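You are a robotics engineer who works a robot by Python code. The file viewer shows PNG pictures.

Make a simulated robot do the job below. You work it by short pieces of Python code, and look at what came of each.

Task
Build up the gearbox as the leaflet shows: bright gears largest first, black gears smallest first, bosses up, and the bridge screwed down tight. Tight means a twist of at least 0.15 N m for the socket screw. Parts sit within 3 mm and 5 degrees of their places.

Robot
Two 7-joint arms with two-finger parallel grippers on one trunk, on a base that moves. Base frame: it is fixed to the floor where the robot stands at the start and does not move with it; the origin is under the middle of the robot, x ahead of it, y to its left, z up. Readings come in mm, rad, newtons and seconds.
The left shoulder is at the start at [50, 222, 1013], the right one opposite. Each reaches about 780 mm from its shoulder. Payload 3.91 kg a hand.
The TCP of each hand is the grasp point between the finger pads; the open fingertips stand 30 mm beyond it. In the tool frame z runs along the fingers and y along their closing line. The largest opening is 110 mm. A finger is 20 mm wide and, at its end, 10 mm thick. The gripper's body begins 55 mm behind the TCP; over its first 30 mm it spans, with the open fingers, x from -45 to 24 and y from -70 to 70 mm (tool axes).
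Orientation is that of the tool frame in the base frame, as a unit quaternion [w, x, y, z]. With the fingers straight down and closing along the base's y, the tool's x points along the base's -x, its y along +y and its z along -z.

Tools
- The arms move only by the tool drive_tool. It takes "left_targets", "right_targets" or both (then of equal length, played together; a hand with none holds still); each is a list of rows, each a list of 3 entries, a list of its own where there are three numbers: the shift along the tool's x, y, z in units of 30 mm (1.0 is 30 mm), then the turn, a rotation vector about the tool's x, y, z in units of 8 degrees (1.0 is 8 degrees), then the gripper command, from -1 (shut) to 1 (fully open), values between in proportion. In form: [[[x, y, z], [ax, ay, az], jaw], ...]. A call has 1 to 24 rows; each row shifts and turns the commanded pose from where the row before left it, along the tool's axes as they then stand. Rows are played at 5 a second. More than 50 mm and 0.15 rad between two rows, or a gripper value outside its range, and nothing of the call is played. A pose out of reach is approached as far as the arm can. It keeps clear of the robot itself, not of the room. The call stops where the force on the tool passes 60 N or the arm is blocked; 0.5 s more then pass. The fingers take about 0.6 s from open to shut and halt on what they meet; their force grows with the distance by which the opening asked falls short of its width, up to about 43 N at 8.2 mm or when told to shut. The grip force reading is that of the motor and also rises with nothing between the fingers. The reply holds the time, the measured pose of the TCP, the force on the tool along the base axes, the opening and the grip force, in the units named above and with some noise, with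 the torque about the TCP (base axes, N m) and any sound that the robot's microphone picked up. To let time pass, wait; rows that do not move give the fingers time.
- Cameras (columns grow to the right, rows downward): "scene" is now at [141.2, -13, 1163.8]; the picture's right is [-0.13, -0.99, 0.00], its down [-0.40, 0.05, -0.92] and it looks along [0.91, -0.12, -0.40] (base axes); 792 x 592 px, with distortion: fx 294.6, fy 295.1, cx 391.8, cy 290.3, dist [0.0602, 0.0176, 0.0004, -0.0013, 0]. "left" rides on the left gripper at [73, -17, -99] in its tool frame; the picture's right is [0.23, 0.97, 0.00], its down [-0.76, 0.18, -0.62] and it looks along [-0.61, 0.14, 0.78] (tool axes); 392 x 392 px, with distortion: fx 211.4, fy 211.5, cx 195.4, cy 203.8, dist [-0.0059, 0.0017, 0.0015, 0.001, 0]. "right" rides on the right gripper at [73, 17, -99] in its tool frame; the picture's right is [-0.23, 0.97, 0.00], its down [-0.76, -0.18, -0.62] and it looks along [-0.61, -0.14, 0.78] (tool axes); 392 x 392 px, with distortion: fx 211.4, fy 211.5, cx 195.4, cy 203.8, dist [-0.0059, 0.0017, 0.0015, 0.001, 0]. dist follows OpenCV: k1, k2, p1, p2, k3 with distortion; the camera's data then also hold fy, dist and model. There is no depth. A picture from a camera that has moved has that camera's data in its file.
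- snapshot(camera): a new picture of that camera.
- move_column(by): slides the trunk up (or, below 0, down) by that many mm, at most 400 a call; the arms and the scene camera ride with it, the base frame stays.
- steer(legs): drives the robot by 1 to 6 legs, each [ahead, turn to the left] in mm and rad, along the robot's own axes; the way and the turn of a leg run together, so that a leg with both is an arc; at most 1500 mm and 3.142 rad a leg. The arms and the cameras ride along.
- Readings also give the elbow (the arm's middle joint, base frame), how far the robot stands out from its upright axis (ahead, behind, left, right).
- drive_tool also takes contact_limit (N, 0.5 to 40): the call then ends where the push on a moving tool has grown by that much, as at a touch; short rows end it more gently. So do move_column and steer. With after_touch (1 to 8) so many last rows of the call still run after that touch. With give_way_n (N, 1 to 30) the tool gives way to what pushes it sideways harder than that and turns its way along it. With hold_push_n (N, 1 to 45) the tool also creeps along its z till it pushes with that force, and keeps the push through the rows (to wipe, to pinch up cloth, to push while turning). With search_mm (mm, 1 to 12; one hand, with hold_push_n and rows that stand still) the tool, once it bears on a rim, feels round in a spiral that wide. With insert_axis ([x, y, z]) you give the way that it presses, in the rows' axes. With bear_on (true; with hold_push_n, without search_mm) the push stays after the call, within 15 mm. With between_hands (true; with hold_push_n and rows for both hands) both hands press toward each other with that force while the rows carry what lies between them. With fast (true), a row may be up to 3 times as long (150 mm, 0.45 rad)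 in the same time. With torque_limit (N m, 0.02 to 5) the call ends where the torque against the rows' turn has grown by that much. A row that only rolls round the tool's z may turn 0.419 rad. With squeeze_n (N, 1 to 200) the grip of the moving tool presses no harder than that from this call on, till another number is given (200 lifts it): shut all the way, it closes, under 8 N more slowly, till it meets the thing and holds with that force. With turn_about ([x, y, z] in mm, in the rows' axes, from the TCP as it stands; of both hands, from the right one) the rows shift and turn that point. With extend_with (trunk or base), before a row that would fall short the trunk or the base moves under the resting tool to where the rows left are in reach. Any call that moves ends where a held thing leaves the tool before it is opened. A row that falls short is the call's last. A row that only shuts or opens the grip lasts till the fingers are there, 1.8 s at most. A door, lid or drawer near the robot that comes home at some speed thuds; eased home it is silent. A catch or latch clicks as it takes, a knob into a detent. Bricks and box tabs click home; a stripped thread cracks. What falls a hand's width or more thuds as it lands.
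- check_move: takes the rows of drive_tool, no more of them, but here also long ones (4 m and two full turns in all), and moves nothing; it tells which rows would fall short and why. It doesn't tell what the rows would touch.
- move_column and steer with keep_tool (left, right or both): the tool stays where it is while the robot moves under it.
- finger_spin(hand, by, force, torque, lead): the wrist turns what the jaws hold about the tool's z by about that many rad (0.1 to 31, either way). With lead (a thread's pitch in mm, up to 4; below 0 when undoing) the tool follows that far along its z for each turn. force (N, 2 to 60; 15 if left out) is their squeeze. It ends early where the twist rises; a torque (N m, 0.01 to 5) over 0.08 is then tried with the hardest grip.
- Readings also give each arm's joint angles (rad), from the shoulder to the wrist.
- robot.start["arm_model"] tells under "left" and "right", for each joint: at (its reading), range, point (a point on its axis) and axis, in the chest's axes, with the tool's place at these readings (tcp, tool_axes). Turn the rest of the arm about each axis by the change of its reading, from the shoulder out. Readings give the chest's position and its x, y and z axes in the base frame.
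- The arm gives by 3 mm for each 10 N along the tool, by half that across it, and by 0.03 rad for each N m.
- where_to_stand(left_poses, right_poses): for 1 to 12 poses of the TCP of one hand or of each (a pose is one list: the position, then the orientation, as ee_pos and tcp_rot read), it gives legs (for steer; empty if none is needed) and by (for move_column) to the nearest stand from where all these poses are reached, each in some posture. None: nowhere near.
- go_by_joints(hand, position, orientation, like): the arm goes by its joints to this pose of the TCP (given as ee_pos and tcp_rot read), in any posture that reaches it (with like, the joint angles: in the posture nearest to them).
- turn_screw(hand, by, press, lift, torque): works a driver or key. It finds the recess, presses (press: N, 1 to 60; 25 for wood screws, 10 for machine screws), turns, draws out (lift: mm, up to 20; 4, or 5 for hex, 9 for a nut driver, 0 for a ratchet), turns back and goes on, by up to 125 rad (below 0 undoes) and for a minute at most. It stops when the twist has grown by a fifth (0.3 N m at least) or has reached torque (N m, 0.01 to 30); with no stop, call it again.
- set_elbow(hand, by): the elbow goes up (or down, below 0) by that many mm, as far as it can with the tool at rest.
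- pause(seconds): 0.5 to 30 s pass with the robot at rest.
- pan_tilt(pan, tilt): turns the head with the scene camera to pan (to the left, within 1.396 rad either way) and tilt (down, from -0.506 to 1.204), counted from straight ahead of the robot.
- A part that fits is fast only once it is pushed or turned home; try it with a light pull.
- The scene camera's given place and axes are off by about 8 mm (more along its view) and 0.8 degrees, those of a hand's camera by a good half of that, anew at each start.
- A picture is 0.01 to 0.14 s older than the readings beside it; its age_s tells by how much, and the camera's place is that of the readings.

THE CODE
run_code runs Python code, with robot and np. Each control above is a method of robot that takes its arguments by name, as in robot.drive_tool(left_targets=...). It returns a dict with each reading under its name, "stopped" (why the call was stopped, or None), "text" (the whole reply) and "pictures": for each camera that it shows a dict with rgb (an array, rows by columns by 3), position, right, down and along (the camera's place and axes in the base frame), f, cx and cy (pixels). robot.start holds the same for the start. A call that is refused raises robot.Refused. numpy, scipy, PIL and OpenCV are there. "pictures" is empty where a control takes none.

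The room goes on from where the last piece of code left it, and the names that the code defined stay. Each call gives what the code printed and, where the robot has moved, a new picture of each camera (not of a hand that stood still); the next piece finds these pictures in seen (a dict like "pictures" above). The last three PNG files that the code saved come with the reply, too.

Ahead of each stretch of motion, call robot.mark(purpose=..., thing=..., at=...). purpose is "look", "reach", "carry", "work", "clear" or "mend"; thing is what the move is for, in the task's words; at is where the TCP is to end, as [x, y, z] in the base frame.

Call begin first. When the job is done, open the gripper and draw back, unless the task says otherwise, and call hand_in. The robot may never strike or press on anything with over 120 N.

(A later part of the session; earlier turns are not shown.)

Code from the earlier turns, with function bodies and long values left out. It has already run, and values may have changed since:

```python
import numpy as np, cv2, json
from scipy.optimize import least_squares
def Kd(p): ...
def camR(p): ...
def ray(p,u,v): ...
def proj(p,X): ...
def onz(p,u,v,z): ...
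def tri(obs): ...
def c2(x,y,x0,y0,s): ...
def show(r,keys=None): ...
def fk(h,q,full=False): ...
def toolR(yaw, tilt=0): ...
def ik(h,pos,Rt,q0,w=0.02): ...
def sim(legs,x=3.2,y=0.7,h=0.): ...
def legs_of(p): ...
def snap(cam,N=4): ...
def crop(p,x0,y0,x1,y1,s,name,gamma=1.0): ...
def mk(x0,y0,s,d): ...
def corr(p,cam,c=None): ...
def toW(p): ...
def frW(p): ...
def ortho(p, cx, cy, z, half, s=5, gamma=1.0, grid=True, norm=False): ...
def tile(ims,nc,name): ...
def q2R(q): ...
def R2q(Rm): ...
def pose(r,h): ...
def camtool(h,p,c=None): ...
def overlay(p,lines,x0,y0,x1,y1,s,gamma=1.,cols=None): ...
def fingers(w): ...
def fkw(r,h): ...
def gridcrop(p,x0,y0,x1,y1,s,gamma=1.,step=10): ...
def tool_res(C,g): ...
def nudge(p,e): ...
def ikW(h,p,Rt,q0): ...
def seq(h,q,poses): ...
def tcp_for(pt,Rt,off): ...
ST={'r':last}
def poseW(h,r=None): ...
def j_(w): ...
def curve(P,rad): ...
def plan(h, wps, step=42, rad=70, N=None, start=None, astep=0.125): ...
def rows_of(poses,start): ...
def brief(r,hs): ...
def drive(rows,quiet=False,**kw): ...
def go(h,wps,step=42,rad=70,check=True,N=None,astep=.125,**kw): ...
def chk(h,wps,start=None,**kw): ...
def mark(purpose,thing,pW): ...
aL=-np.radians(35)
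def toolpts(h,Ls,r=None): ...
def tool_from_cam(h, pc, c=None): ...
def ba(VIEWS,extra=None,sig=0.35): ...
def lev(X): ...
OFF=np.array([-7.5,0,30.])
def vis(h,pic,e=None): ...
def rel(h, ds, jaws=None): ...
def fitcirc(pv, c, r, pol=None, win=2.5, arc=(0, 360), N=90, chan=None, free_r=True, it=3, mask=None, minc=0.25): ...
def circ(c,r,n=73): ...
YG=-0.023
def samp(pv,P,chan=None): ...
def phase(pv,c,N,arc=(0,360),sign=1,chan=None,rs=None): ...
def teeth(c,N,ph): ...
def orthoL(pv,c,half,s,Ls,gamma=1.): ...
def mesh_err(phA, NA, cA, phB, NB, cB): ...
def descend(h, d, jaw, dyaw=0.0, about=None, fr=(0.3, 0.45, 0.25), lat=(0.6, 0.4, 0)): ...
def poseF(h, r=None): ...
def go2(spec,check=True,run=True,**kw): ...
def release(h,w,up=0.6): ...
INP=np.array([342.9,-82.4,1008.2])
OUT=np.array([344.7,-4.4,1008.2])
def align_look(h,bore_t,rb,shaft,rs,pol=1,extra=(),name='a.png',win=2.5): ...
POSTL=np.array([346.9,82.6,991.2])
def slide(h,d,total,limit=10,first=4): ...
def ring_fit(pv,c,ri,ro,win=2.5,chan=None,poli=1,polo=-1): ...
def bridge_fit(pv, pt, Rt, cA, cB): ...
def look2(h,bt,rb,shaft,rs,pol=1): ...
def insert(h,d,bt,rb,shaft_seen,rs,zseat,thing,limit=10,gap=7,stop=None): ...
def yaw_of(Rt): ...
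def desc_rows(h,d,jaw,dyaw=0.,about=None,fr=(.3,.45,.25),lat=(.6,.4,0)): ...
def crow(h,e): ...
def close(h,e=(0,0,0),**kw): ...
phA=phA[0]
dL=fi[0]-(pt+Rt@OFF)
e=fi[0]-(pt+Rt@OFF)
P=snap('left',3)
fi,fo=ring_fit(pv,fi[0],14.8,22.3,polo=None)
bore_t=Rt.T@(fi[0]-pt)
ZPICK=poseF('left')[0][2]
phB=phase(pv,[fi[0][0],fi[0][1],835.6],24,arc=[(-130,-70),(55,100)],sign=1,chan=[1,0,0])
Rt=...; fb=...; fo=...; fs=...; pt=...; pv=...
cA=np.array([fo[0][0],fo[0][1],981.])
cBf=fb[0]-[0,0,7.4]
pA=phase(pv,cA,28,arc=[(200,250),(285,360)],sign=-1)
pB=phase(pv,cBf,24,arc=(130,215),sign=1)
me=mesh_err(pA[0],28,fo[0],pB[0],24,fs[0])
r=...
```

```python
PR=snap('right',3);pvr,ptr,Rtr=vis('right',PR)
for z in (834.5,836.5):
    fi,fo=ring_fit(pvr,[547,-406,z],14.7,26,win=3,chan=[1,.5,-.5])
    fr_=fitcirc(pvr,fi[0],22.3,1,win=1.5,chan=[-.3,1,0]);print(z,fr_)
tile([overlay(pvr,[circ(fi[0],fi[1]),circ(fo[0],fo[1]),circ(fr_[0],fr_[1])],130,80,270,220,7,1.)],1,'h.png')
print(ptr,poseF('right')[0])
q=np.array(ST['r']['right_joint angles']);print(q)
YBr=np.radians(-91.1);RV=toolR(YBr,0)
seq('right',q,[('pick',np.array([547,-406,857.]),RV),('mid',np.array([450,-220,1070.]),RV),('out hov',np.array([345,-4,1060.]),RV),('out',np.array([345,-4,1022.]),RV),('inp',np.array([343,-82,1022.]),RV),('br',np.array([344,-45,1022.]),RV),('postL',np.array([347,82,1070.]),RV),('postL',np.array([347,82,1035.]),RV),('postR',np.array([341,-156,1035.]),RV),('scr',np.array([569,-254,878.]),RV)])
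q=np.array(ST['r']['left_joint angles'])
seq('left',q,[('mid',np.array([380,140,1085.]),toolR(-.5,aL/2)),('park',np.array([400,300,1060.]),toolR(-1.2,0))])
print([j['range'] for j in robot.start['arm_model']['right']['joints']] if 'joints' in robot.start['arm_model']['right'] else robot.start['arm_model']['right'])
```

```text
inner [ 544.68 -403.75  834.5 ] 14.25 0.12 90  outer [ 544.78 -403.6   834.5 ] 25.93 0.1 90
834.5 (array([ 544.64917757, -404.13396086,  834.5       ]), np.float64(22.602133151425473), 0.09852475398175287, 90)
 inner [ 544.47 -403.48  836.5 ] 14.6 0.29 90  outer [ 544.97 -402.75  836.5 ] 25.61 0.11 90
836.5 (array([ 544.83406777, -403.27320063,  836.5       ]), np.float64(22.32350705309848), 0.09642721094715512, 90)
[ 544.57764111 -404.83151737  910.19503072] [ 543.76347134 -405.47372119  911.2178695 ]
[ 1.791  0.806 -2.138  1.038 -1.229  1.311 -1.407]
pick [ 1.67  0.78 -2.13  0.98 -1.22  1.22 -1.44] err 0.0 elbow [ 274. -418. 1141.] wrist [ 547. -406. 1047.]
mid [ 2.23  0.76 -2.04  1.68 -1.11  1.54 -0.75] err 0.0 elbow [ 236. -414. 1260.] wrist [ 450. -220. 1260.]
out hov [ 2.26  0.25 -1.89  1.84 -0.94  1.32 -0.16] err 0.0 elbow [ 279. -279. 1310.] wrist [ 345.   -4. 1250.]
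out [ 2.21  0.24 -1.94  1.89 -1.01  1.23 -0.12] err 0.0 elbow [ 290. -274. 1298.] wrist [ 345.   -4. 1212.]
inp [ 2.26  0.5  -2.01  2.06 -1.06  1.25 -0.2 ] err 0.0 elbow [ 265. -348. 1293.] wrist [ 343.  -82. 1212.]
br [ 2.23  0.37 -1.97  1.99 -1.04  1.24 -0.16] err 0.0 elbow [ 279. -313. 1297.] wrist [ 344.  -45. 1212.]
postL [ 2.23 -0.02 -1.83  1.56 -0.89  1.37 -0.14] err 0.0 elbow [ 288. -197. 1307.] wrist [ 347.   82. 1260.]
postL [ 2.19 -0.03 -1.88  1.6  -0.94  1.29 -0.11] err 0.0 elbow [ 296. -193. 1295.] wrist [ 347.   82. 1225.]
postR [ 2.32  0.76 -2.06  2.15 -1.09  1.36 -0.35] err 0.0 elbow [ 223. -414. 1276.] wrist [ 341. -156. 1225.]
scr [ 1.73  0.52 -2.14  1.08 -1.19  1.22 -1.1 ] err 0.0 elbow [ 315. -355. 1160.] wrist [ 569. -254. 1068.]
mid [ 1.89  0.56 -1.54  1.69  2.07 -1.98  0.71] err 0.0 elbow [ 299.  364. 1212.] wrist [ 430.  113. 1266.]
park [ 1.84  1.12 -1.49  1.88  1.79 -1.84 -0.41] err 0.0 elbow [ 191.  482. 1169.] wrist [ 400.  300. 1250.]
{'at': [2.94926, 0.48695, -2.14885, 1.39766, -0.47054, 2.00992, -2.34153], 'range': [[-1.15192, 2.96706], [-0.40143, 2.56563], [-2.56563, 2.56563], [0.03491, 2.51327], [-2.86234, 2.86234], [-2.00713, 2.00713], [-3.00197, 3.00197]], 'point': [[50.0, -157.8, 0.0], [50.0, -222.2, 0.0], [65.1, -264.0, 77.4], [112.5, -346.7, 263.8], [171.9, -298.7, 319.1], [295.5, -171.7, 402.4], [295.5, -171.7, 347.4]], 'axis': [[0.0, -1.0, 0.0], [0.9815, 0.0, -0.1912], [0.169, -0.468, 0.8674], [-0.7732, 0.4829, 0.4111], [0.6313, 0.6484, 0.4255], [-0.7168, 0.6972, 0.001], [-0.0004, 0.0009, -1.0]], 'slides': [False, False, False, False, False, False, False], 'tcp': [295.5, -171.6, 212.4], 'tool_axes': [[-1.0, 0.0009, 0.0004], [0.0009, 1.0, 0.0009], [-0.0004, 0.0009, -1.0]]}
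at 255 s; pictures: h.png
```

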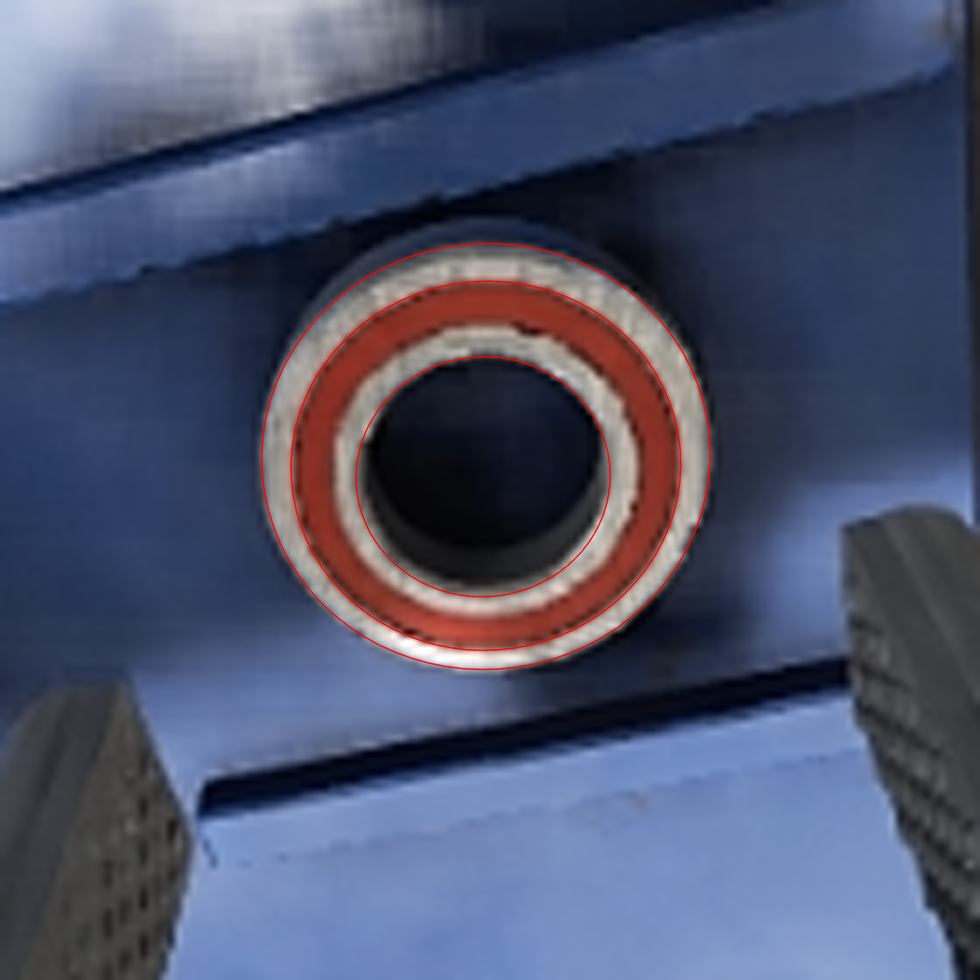

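```python
cBe=np.array([544.7,-403.8,835.])
p0=poseW('left')[0]
PARK=np.array([390,310,1060.]);RP=toolR(-1.2,0)
mark('clear','smallest bright gear',PARK)
release('left',54)
p0=poseW('left')[0]
wL=[(p0+[5,0,62],None,None),(np.array([380,170,1085.]),toolR(-.55,aL/2),None),(PARK,RP,None)]
poses,st=plan('left',wL,rad=50);rowsL=rows_of(poses,st)
dR=cBe-ptr;dR[2]=857.3-poseF('right')[0][2];print(dR)
rr_=desc_rows('right',dR,64)
rowsR=[[[0,0,0],[0,0,0],j_(64)]]*(len(rowsL)-3)+rr_
c=robot.check_move(left_targets=rowsL,right_targets=rowsR)['text'];print(len(rowsL),c)
if 'every row is in reach' in c:
    mark('reach','large bearing',poseW('right')[0]+dR)
    drive({'left':rowsL,'right':rowsR})
    P=snap('right',3);pv,pt,Rt=vis('right',P)
    f1=fitcirc(pv,cBe,22.5,1,win=3,chan=[-.3,1,0]);f2=fitcirc(pv,f1[0],17.5,-1,win=2,chan=[-.3,1,0]);print(f1,f2,pt,poseF('right')[0])
    tile([overlay(pv,[circ(f1[0],f1[1]),circ(f2[0],f2[1])],80,70,320,280,5,1.)],1,'h.png')
```

```text
t 255.4 stopped: None
  left [ 355.3   -7.1 1013.3] yaw,tilt,roll [ -1.9 -34.9  -0.3] F [-0.3 -0.6  0. ] T [-0.02  0.02  0.01] w 54.5 g 0.1 q [1.67, 0.173, -1.588, 1.389, 2.243, -1.798, 1.258]
  > left joints allow a turn about the tool's z of: [4.363, -2.094]
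  chest [  -0.2    0.5 1132.2]
[  0.12235889   1.03151737 -53.97480795]
13 every row is in reach
t 258.4 stopped: None
  left [ 389.1  311.8 1060.3] yaw,tilt,roll [-68.9  -0.2   0.2] F [ 0.4 -0.3  0.5] T [-0.03  0.01  0.02] w 54.5 g 0.1 q [2.04, 1.176, -1.735, 1.923, 1.827, -1.763, -0.447]
  right [ 545.3 -406.4  859. ] yaw,tilt,roll [-91.3   0.2  -0.1] F [1.1 0.3 0.2] T [0.05 0.01 0.01] w 63.6 g 0.1 q [1.667, 0.778, -2.129, 0.983, -1.229, 1.213, -1.428]
  > left joints allow a turn about the tool's z of: [2.443, -3.491]
  > right joints allow a turn about the tool's z of: [4.538, -1.571]
  chest [  -0.    -0.2 1133. ]
(array([ 545.19190416, -403.53418314,  835.        ]), np.float64(22.701353411137188), 0.005542716044237395, 90) (array([ 545.17534247, -403.49293673,  835.        ]), np.float64(17.699257399276433), 0.09834516093258117, 90) [ 545.87539102 -404.52459169  858.74030836] [ 545.30066523 -406.206236    858.84279514]
at 258 s; pictures: scene, right, left, h.png
```

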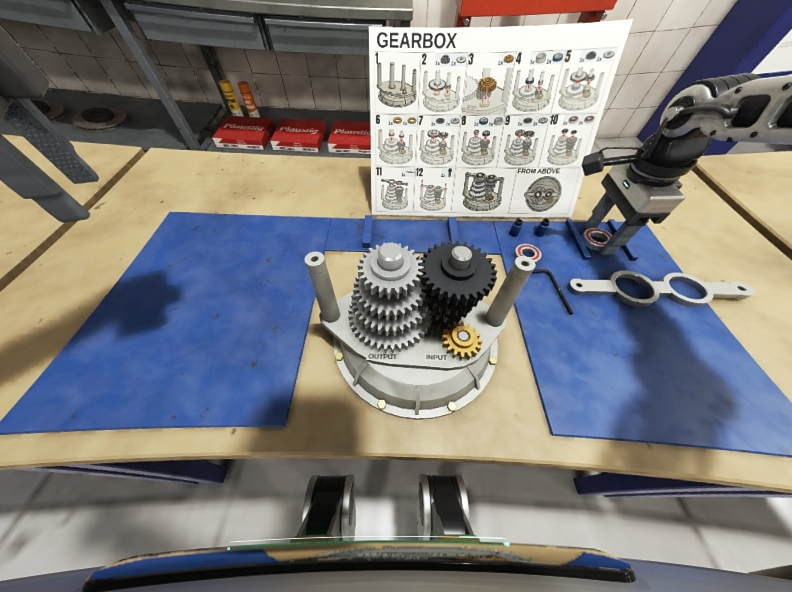

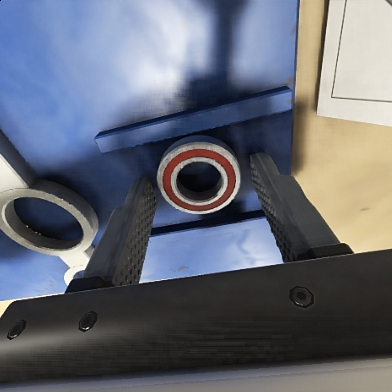

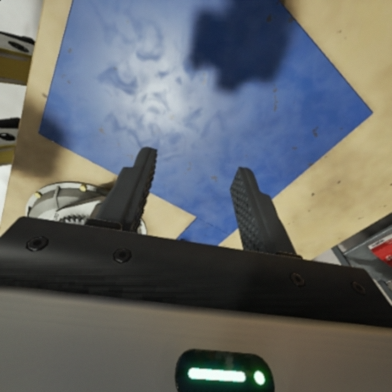

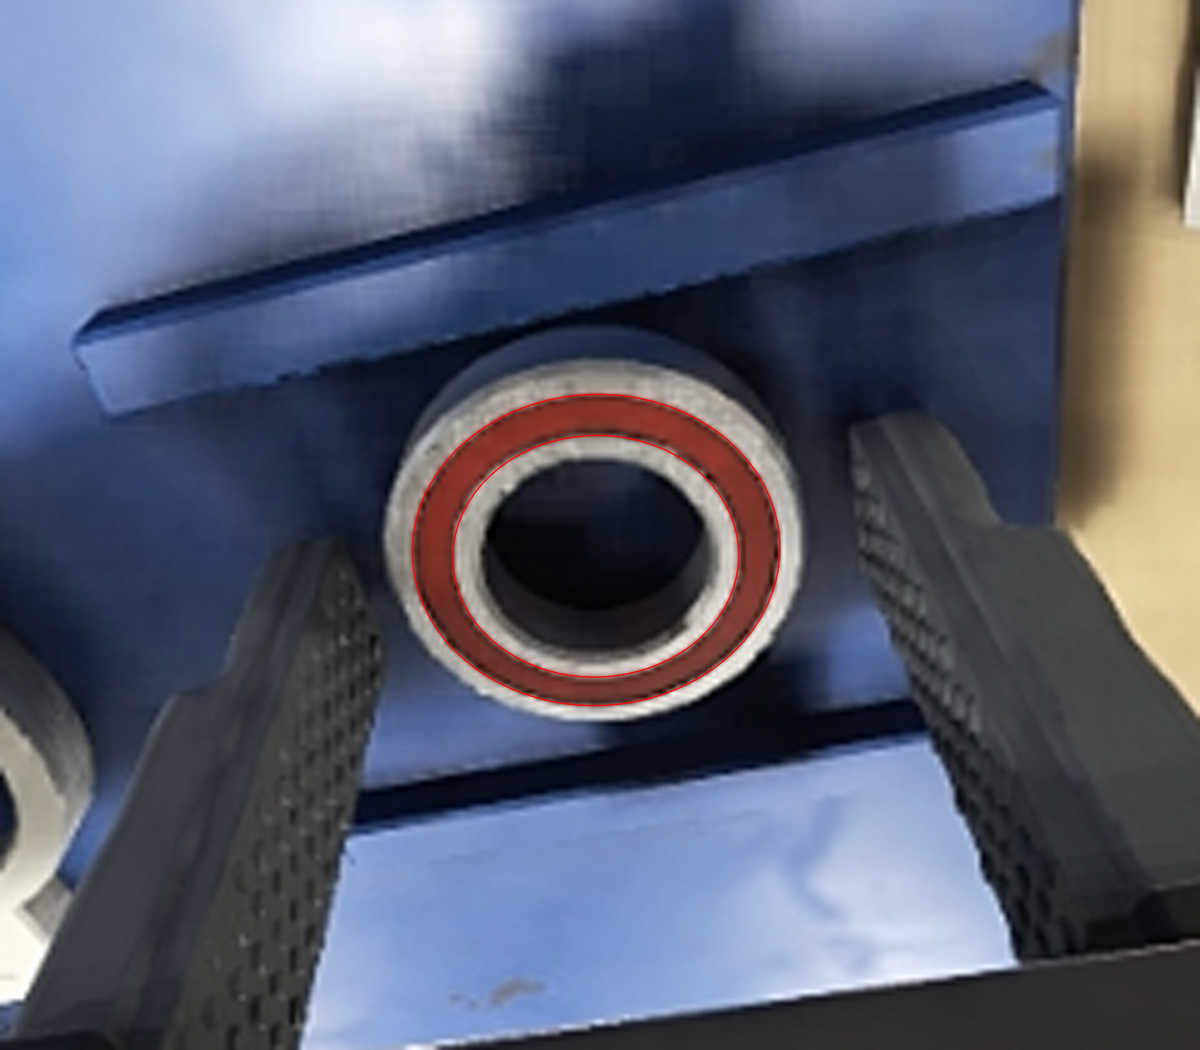

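```python
e=f1[0]-pt;e[2]=856.8-poseF('right')[0][2];e[:2]*=.85
r=close('right',e)
def bear_fit(pv,c,r1,r2,win=2.5):
    f1=fitcirc(pv,c,r1,1,win=win,chan=[-.3,1,0]);f2=fitcirc(pv,f1[0],r2,-1,win=1.8,chan=[-.3,1,0])
    print(' red ring',f1[0].round(2),round(f1[1],2),round(f1[2],2),f1[3],f2[0].round(2),round(f2[1],2),round(f2[2],2),f2[3]);return f1,f2
P=snap('right',3);pv,pt,Rt=vis('right',P)
f1,f2=bear_fit(pv,f1[0],22.7,17.7)
bore_t=Rt.T@((f1[0]+f2[0])/2-pt);ZPICK=poseF('right')[0][2];print(bore_t,ZPICK,pt)
tile([overlay(pv,[circ(f1[0],f1[1]),circ(f2[0],f2[1]),circ(f1[0]-[0,0,10],26),circ(f1[0],26)],80,70,320,280,5,1.)],1,'h.png')
```

```text
t 259.6 stopped: None
  right [ 543.8 -405.3  857.2] yaw,tilt,roll [-91.3   0.3  -0. ] F [0.1 0.7 0.7] T [-0.    0.01 -0.01] w 50.6 g 42.8 q [1.665, 0.782, -2.129, 0.995, -1.234, 1.206, -1.419]
  > right joints allow a turn about the tool's z of: [4.538, -1.571]
  chest [  -0.    -0.4 1133. ]
 red ring [ 544.28 -404.85  835.  ] 22.7 0.09 90 [ 544.24 -404.82  835.  ] 17.67 0.1 90
[-0.27486941 -0.08139803 20.96022031] 856.7578839095418 [ 544.39024916 -404.41250952  855.9575241 ]
at 260 s; pictures: scene, right, h.png
```

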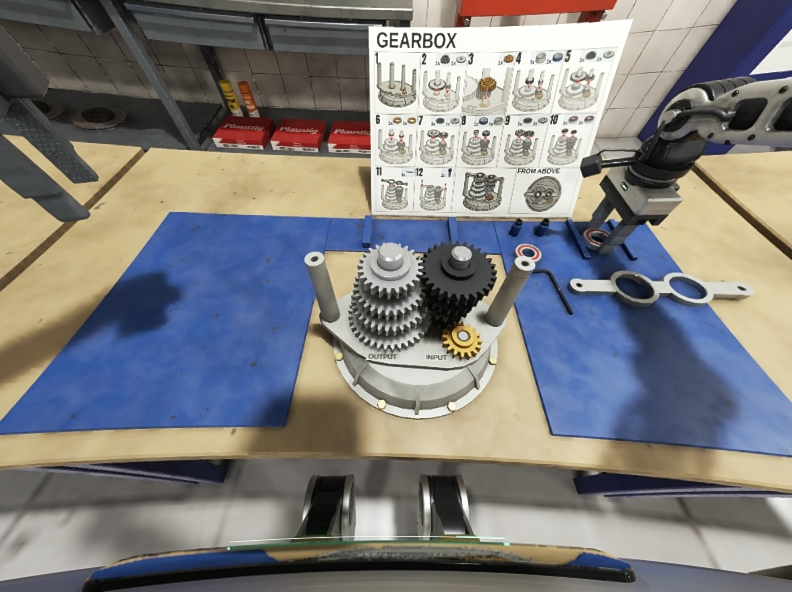

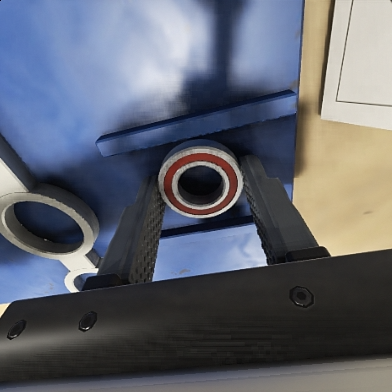

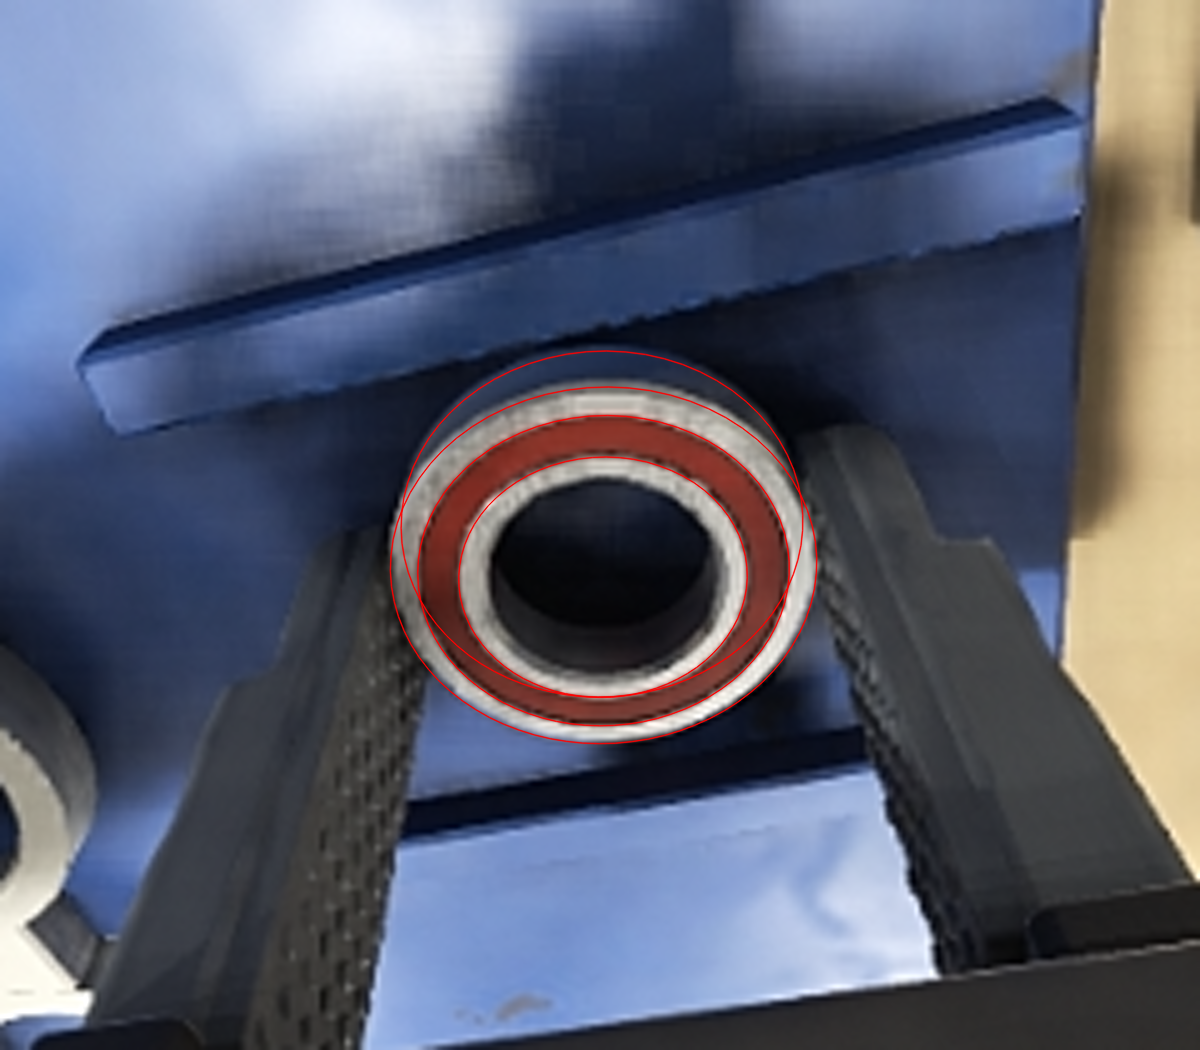

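```python
RV=toolR(np.radians(-91.3),0);p0,R0=poseW('right')
hov=tcp_for(OUT+[0,0,12+8],RV,bore_t);print(hov)
wps=[(p0+[0,0,70],None,None),(np.array([450,-230,1072.]),RV,None),(hov+[8,-28,16],RV,None),(hov,RV,None)]
mark('carry','large bearing',hov)
r=go('right',wps,rad=70)
if r is not None:
    P=snap('right',3);pv,pt,Rt=vis('right',P)
    f1,f2=bear_fit(pv,pt+Rt@bore_t,22.7,17.7)
    fs=fitcirc(pv,OUT,11.6,-1,win=3);fo=fitcirc(pv,INP,8.7,-1,win=3);fL=fitcirc(pv,POSTL,11,-1,win=3.5)
    print(pt,poseF('right')[0]);print(fs,fo,fL,sep='\n')
    Ls=[circ(x[0],x[1]) for x in (f1,f2,fs,fo,fL)]
    tile([overlay(pv,Ls,60,0,340,280,4,1.),overlay(pv,Ls,150,130,250,230,7,1.)],2,'a.png')
```

```text
[ 344.78761313   -4.12704805 1049.16022031]
t 263.2 stopped: None
  right [ 342.4   -0.6 1050.7] yaw,tilt,roll [-91.3  -0.1  -0.2] F [ 0.8 -0.3 -2. ] T [ 0.01 -0.02 -0.03] w 50.6 g 43.1 q [2.222, 0.25, -1.88, 1.861, -0.983, 1.304, -0.12]
  > right joints allow a turn about the tool's z of: [3.491, -2.967]
  chest [  -0.1   -0.8 1132.6]
 red ring [ 343.69    0.03 1029.66] 22.66 0.09 90 [ 343.67    0.08 1029.66] 17.64 0.09 90
[ 343.79631672    0.24438827 1050.62217564] [ 342.46659585   -1.58479933 1050.48544468]
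(array([ 343.73534876,   -5.36179897, 1008.2       ]), np.float64(12.29919579917922), 0.5224385463083658, 58)
(array([ 343.17068023,  -80.99386598, 1008.2       ]), np.float64(8.492567212961475), 0.10518523434696547, 89)
(array([346.89902749,  82.39403014, 991.2       ]), np.float64(10.557784578461726), 0.0942407185431886, 70)
at 263 s; pictures: scene, right
```

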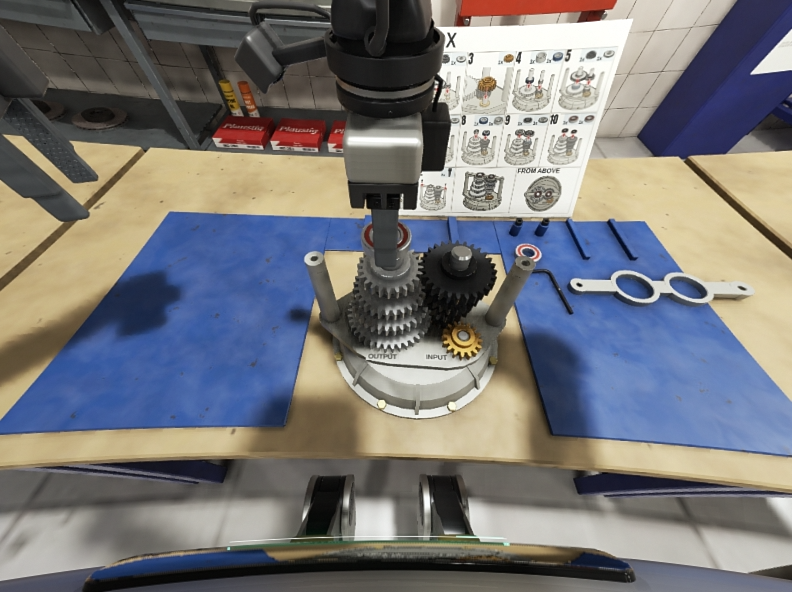

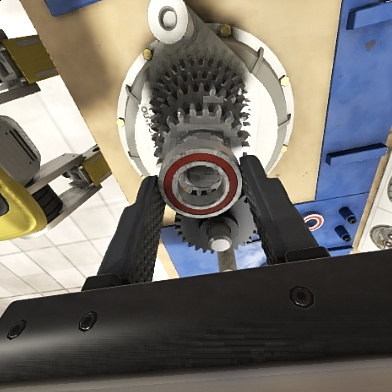

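```python
def pose_fix(pv,obs):
    # obs: (true W point, fitted centre at that height); solves a camera shift in x,y,z
    o=toW(pv['position'])
    def res(x):
        out=[]
        for T,S in obs:
            dirv=(S-o);k=(T[2]-(o[2]+x[2]))/dirv[2];out+=list((o+x+dirv*k-T)[:2])
        return out
    s=least_squares(res,[0,0,0]);return s.x,np.round(s.fun,2)
x,rs_=pose_fix(pv,[(INP,fo[0]),(POSTL,fL[0])]);print(x,rs_)
sh=OUT-x;print('shaft in picture frame',sh,'d',sh-(f1[0]+f2[0])/2)
Ls=[circ(x_[0],x_[1]) for x_ in (f1,f2,fo,fL)]+[circ(sh,11.6),circ(sh-[0,0,2.4],14)]
tile([overlay(pv,Ls,100,0,300,280,3.5,1.),overlay(pv,Ls,150,120,250,230,8,1.)],2,'b.png')
```

```text
[-0.00342301  0.106763    1.29692126] [ 0.11 -0.   -0.11  0.  ]
shaft in picture frame [ 344.70342301   -4.506763   1006.90307874] d [  1.02555613  -4.56082339 -22.75900365]
at 263 s; pictures: b.png
```

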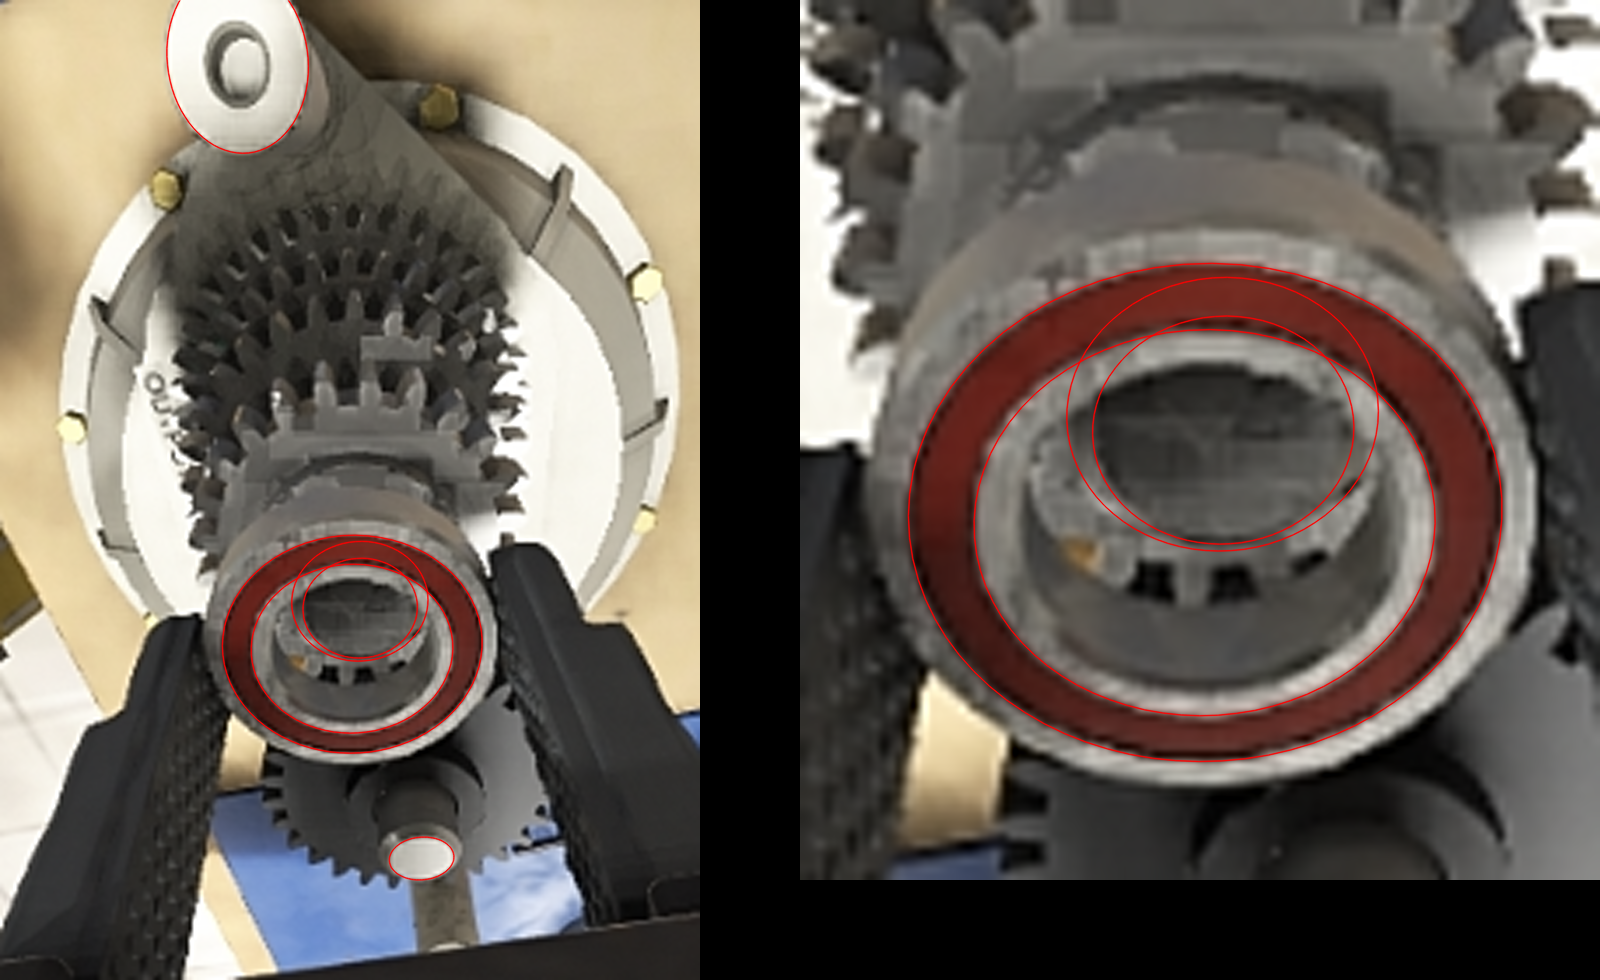

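```python
d=sh-(f1[0]+f2[0])/2;d[2]=0
p=poseW('right')[0];mark('carry','large bearing',[p[0]+d[0],p[1]+d[1],ZPICK+165])
drive({'right':rel('right',[d*.85+[0,0,-4],[0,0,-3.5]])})
P=snap('right',3);pv,pt,Rt=vis('right',P)
f1,f2=bear_fit(pv,pt+Rt@bore_t,22.7,17.7)
fo=fitcirc(pv,INP,8.7,-1,win=3);fL=fitcirc(pv,POSTL,11,-1,win=3.5,arc=(175,365));print(fo,fL)
x,rs_=pose_fix(pv,[(INP,fo[0]),(POSTL,fL[0])]);print(x,rs_)
sh=OUT-x;d=sh-(f1[0]+f2[0])/2;print('d',d)
Ls=[circ(x_[0],x_[1]) for x_ in (f1,f2,fo,fL)]+[circ(sh,11.6),circ(sh-[0,0,2.4],14)]
tile([overlay(pv,Ls,100,0,300,280,3.5,1.),overlay(pv,Ls,150,120,250,230,8,1.)],2,'c.png')
if np.linalg.norm(d[:2])<2:
    r=slide('right',d*.8,poseF('right')[0][2]-(ZPICK+165)+5,10,first=1.5)
    print('rise',poseF('right')[0][2]-ZPICK)
```

```text
t 264.1 stopped: None
  right [ 344.7   -4.7 1042. ] yaw,tilt,roll [-91.3  -0.2  -0. ] F [-0.2 -0.2 -1.8] T [0. 0. 0.] w 50.6 g 43.4 q [2.208, 0.257, -1.895, 1.874, -1.004, 1.286, -0.117]
  > right joints allow a turn about the tool's z of: [3.665, -2.967]
  chest [  -0.1   -0.8 1132.6]
 red ring [ 344.68   -4.21 1020.77] 22.65 0.1 90 [ 344.65   -4.16 1020.77] 17.62 0.1 90
(array([ 342.35005975,  -82.08318426, 1008.2       ]), np.float64(8.561037989515576), 0.10444871736624428, 87) (array([346.42392393,  81.41846322, 991.2       ]), np.float64(10.596409761039007), 0.09127120452405535, 48)
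[0.64837447 1.05875648 1.11713714] [-0.06  0.    0.06 -0.  ]
d [ -0.61429993  -1.27429245 -13.68726761]
t 266.0 stopped: stopped in row 6 (right hand): the force on the tool changed by as much as was asked; the commanded pose now lies on the row's line, as far along as the tool got
  right [ 344.1   -5.5 1022. ] yaw,tilt,roll [-91.1  -0.2  -0. ] F [-2.6  1.9 -1. ] T [ 0.07 -0.01 -0.03] w 50.6 g 43.1 q [2.175, 0.255, -1.922, 1.901, -1.047, 1.244, -0.098]
  > right joints allow a turn about the tool's z of: [3.84, -2.967]
  > stopped in row 6 (right hand): the force on the tool changed by as much as was asked; the commanded pose now lies on the row's line, as far along as the tool got
  chest [  -0.4   -0.6 1132.5]
z [ 343.9   -6.3 1021.4]
rise 164.65133771678893
at 266 s; pictures: scene, right, c.png
```

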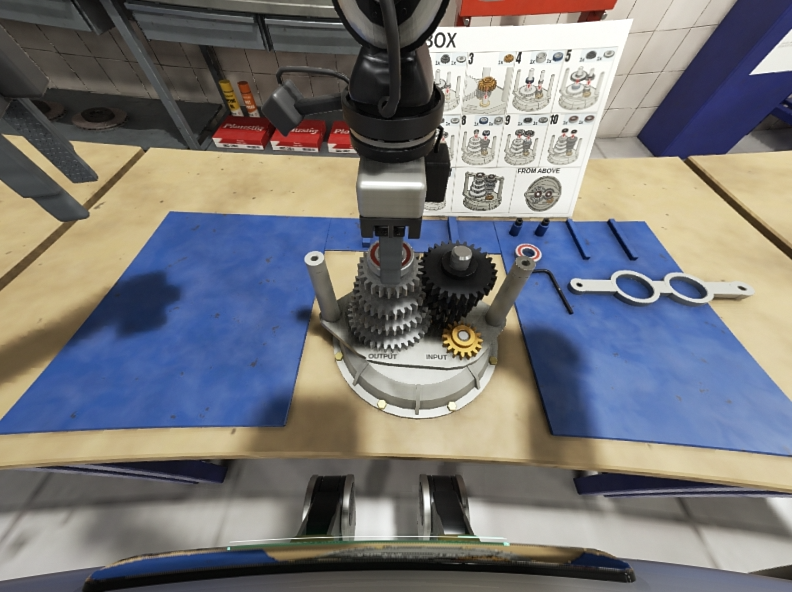

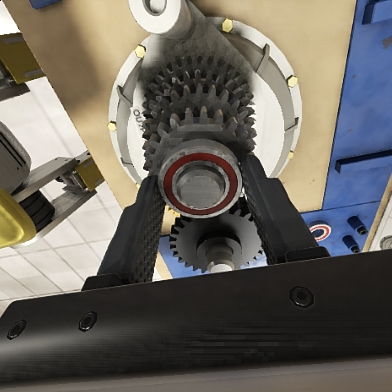

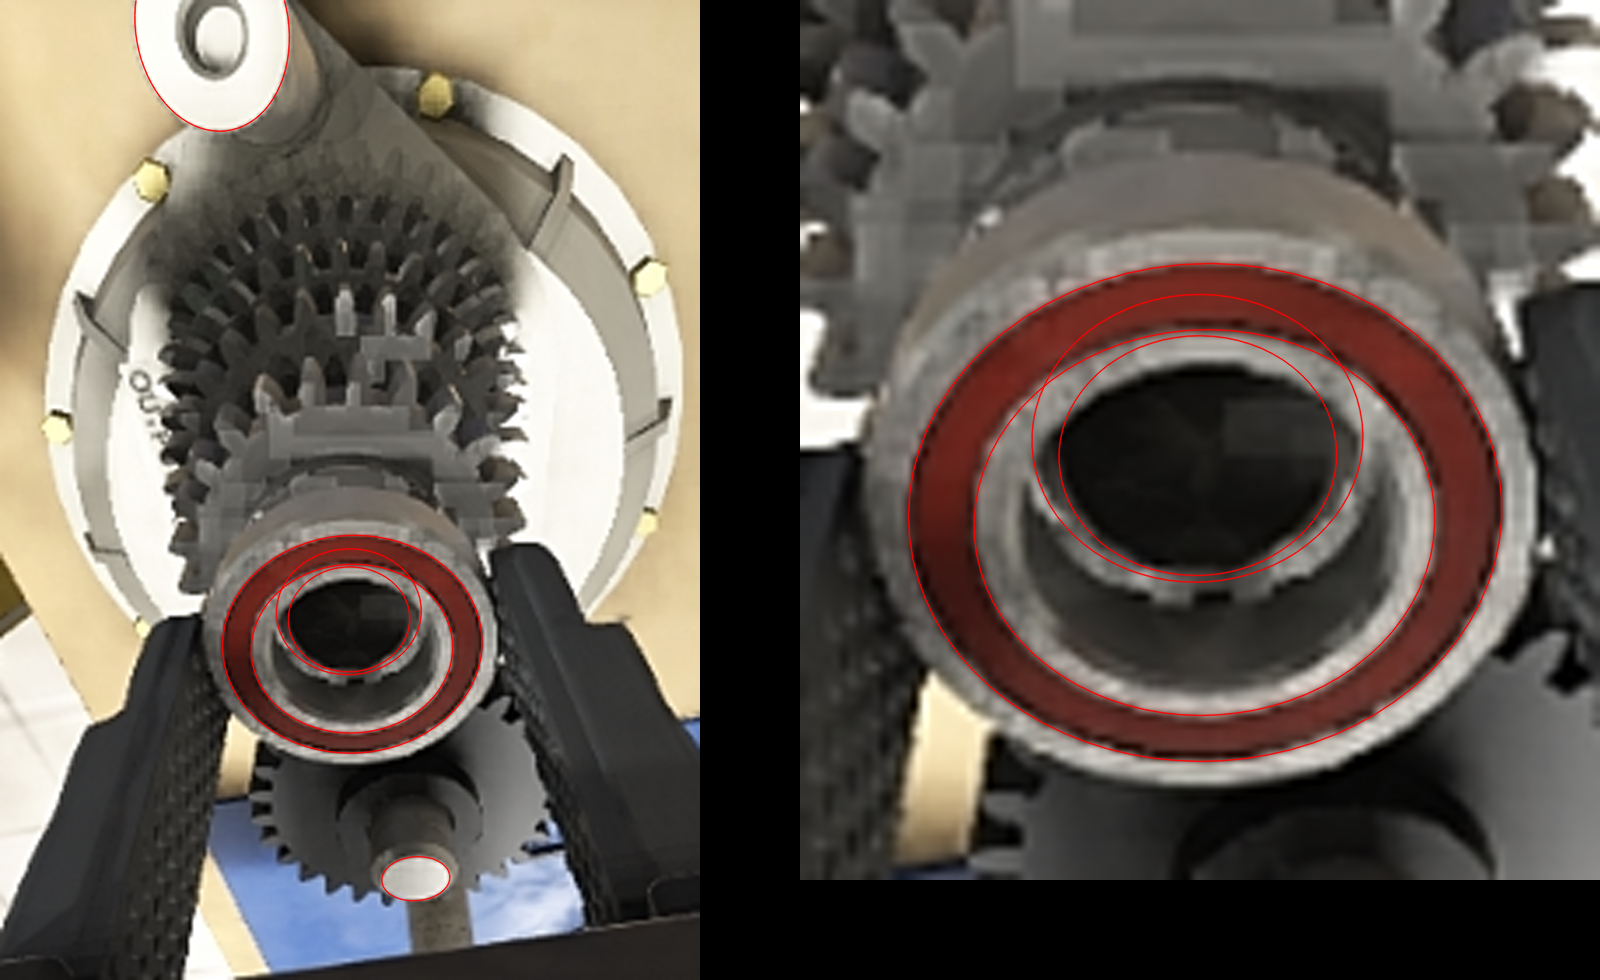

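```python
p0=poseW('right')[0]
mark('clear','large bearing',p0+[0,0,45])
release('right',61)
p0=poseW('right')[0]
Ra=toolR(np.radians(-20),0);pre=np.array([507,-263,905.])
wps=[(p0+[0,0,58],None,None),(np.array([455,-185,1068.]),toolR(np.radians(-45),0),58),(pre+[0,0,50],Ra,58),(pre,Ra,58)]
mark('reach','small bearing',pre-[0,0,48])
r=go('right',wps,rad=55)
if r is not None:
    P=snap('right',3);pv,pt,Rt=vis('right',P)
    f1,f2=bear_fit(pv,[507,-263,835],19.3,14.5,win=4)
    print(pt,poseF('right')[0])
    tile([overlay(pv,[circ(f1[0],f1[1]),circ(f2[0],f2[1])],40,20,360,300,4,1.)],1,'h.png')
    PSCR=P
```

```text
t 267.0 stopped: None
  right [ 344.6   -5.9 1021.8] yaw,tilt,roll [-91.3   0.3  -0. ] F [0.1 0.7 0.5] T [-0.02 -0.01  0.01] w 61.3 g 0.1 q [2.175, 0.251, -1.922, 1.894, -1.045, 1.251, -0.099]
  > right joints allow a turn about the tool's z of: [3.84, -2.967]
  chest [  -0.2   -0.7 1132.6]
t 270.3 stopped: None
  right [ 505.7 -266.2  900.5] yaw,tilt,roll [-20.3  -0.2   0.3] F [-0.6  0.3  0.8] T [0.   0.02 0.02] w 58.6 g 0.1 q [1.724, 0.782, -1.96, 1.471, -1.424, 1.304, -2.142]
  > right joints allow a turn about the tool's z of: [5.236, -0.873]
  chest [  -0.4   -0.6 1137.1]
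 red ring [ 505.56 -263.76  835.  ] 19.66 0.1 90 [ 505.47 -263.78  835.  ] 14.75 0.1 90
[ 506.19552107 -266.20505119  900.80638266] [ 505.63811113 -266.16053891  900.56553543]
at 270 s; pictures: scene, right, h.png
```

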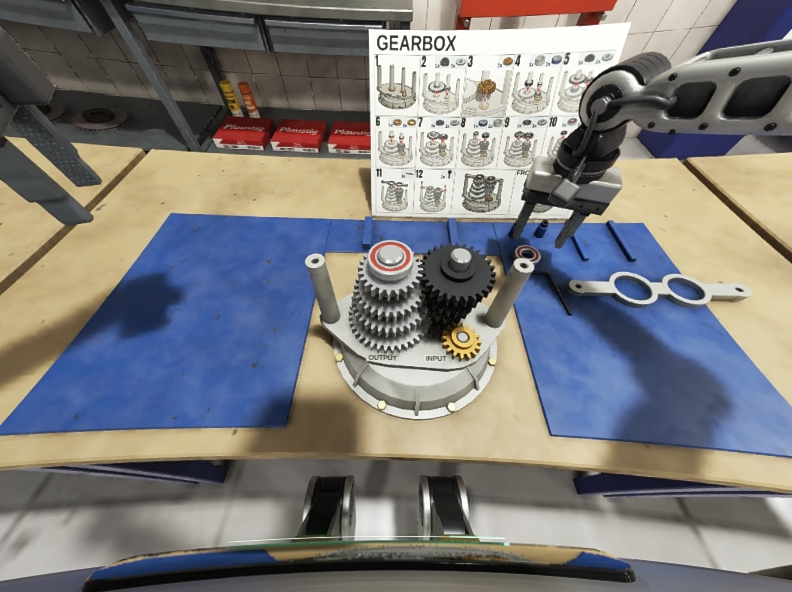

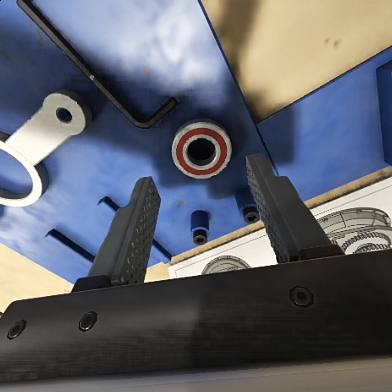

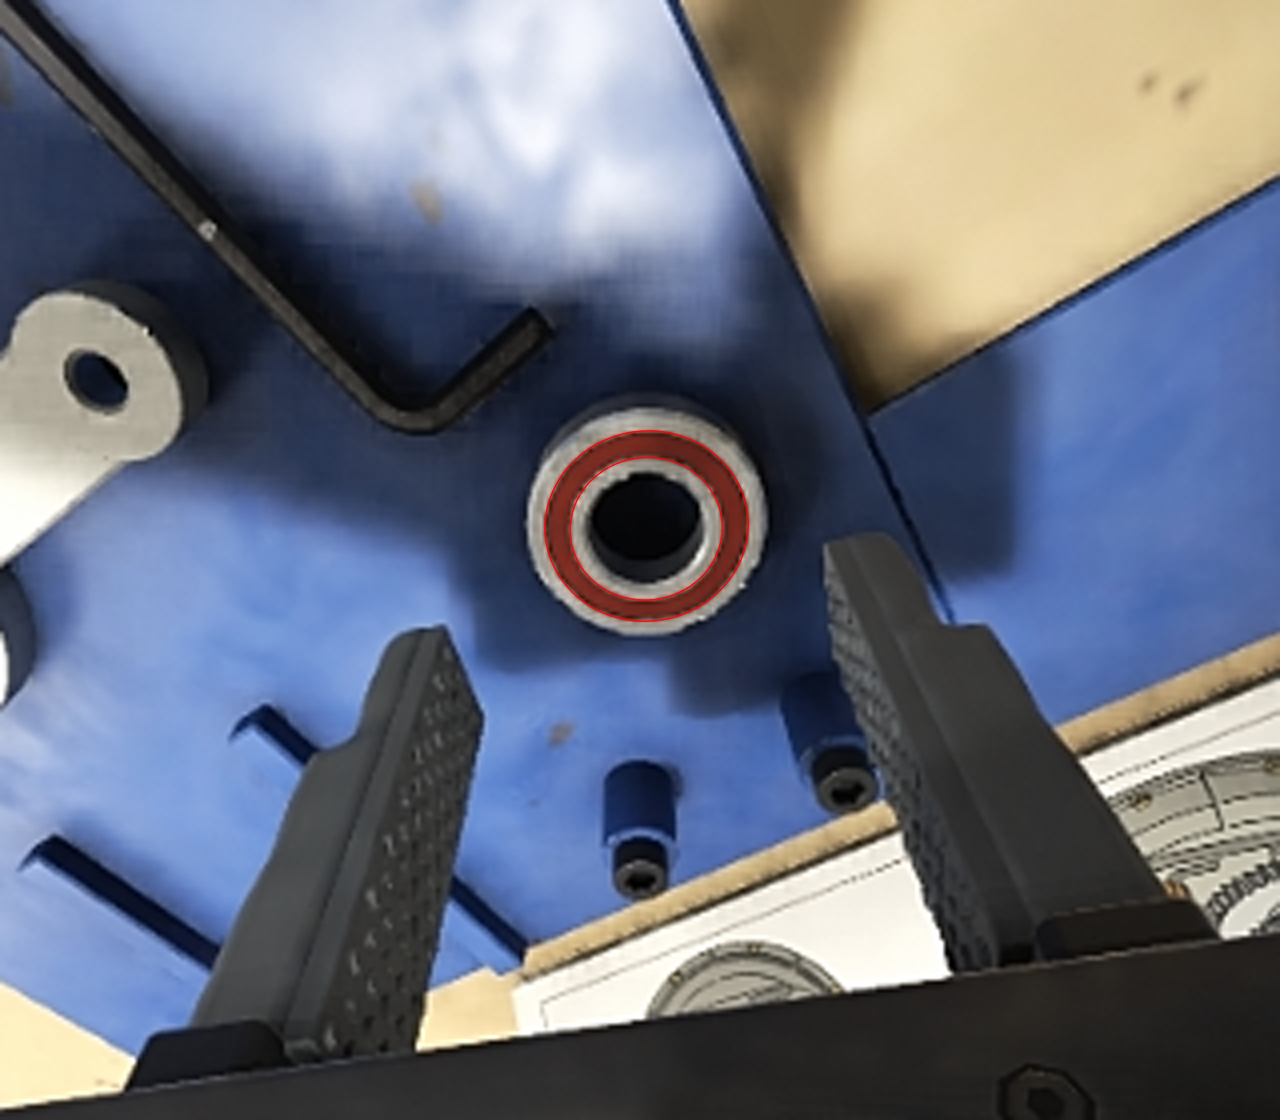

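```python
dR=(f1[0]+f2[0])/2-pt;dR[2]=857-poseF('right')[0][2];print(dR)
drive({'right':desc_rows('right',dR,57)})
P=snap('right',3);pv,pt,Rt=vis('right',P)
f1,f2=bear_fit(pv,f1[0],19.6,14.7)
e=(f1[0]+f2[0])/2-pt;e[2]=856.8-poseF('right')[0][2];print(e,pt,poseF('right')[0])
tile([overlay(pv,[circ(f1[0],f1[1]),circ(f2[0],f2[1])],80,70,320,280,4,1.)],1,'g.png')
```

```text
[ -0.67942918   2.43366827 -43.56553543]
t 271.4 stopped: None
  right [ 506.2 -262.9  858.7] yaw,tilt,roll [-20.   -0.2   0.3] F [-0.6  0.1 -0.7] T [-0.03  0.04 -0.01] w 57.5 g 0.1 q [1.639, 0.756, -1.974, 1.433, -1.463, 1.225, -2.145]
  > right joints allow a turn about the tool's z of: [5.236, -0.873]
  chest [  -0.4   -0.7 1137.1]
 red ring [ 504.99 -262.74  835.  ] 19.51 0.1 90 [ 504.85 -262.84  835.  ] 14.67 0.1 90
[-2.39451154  0.68402108 -2.22374007] [ 507.31683541 -263.47389263  858.14023421] [ 506.50012266 -263.8297672   859.02374007]
at 271 s; pictures: scene, right, g.png
```

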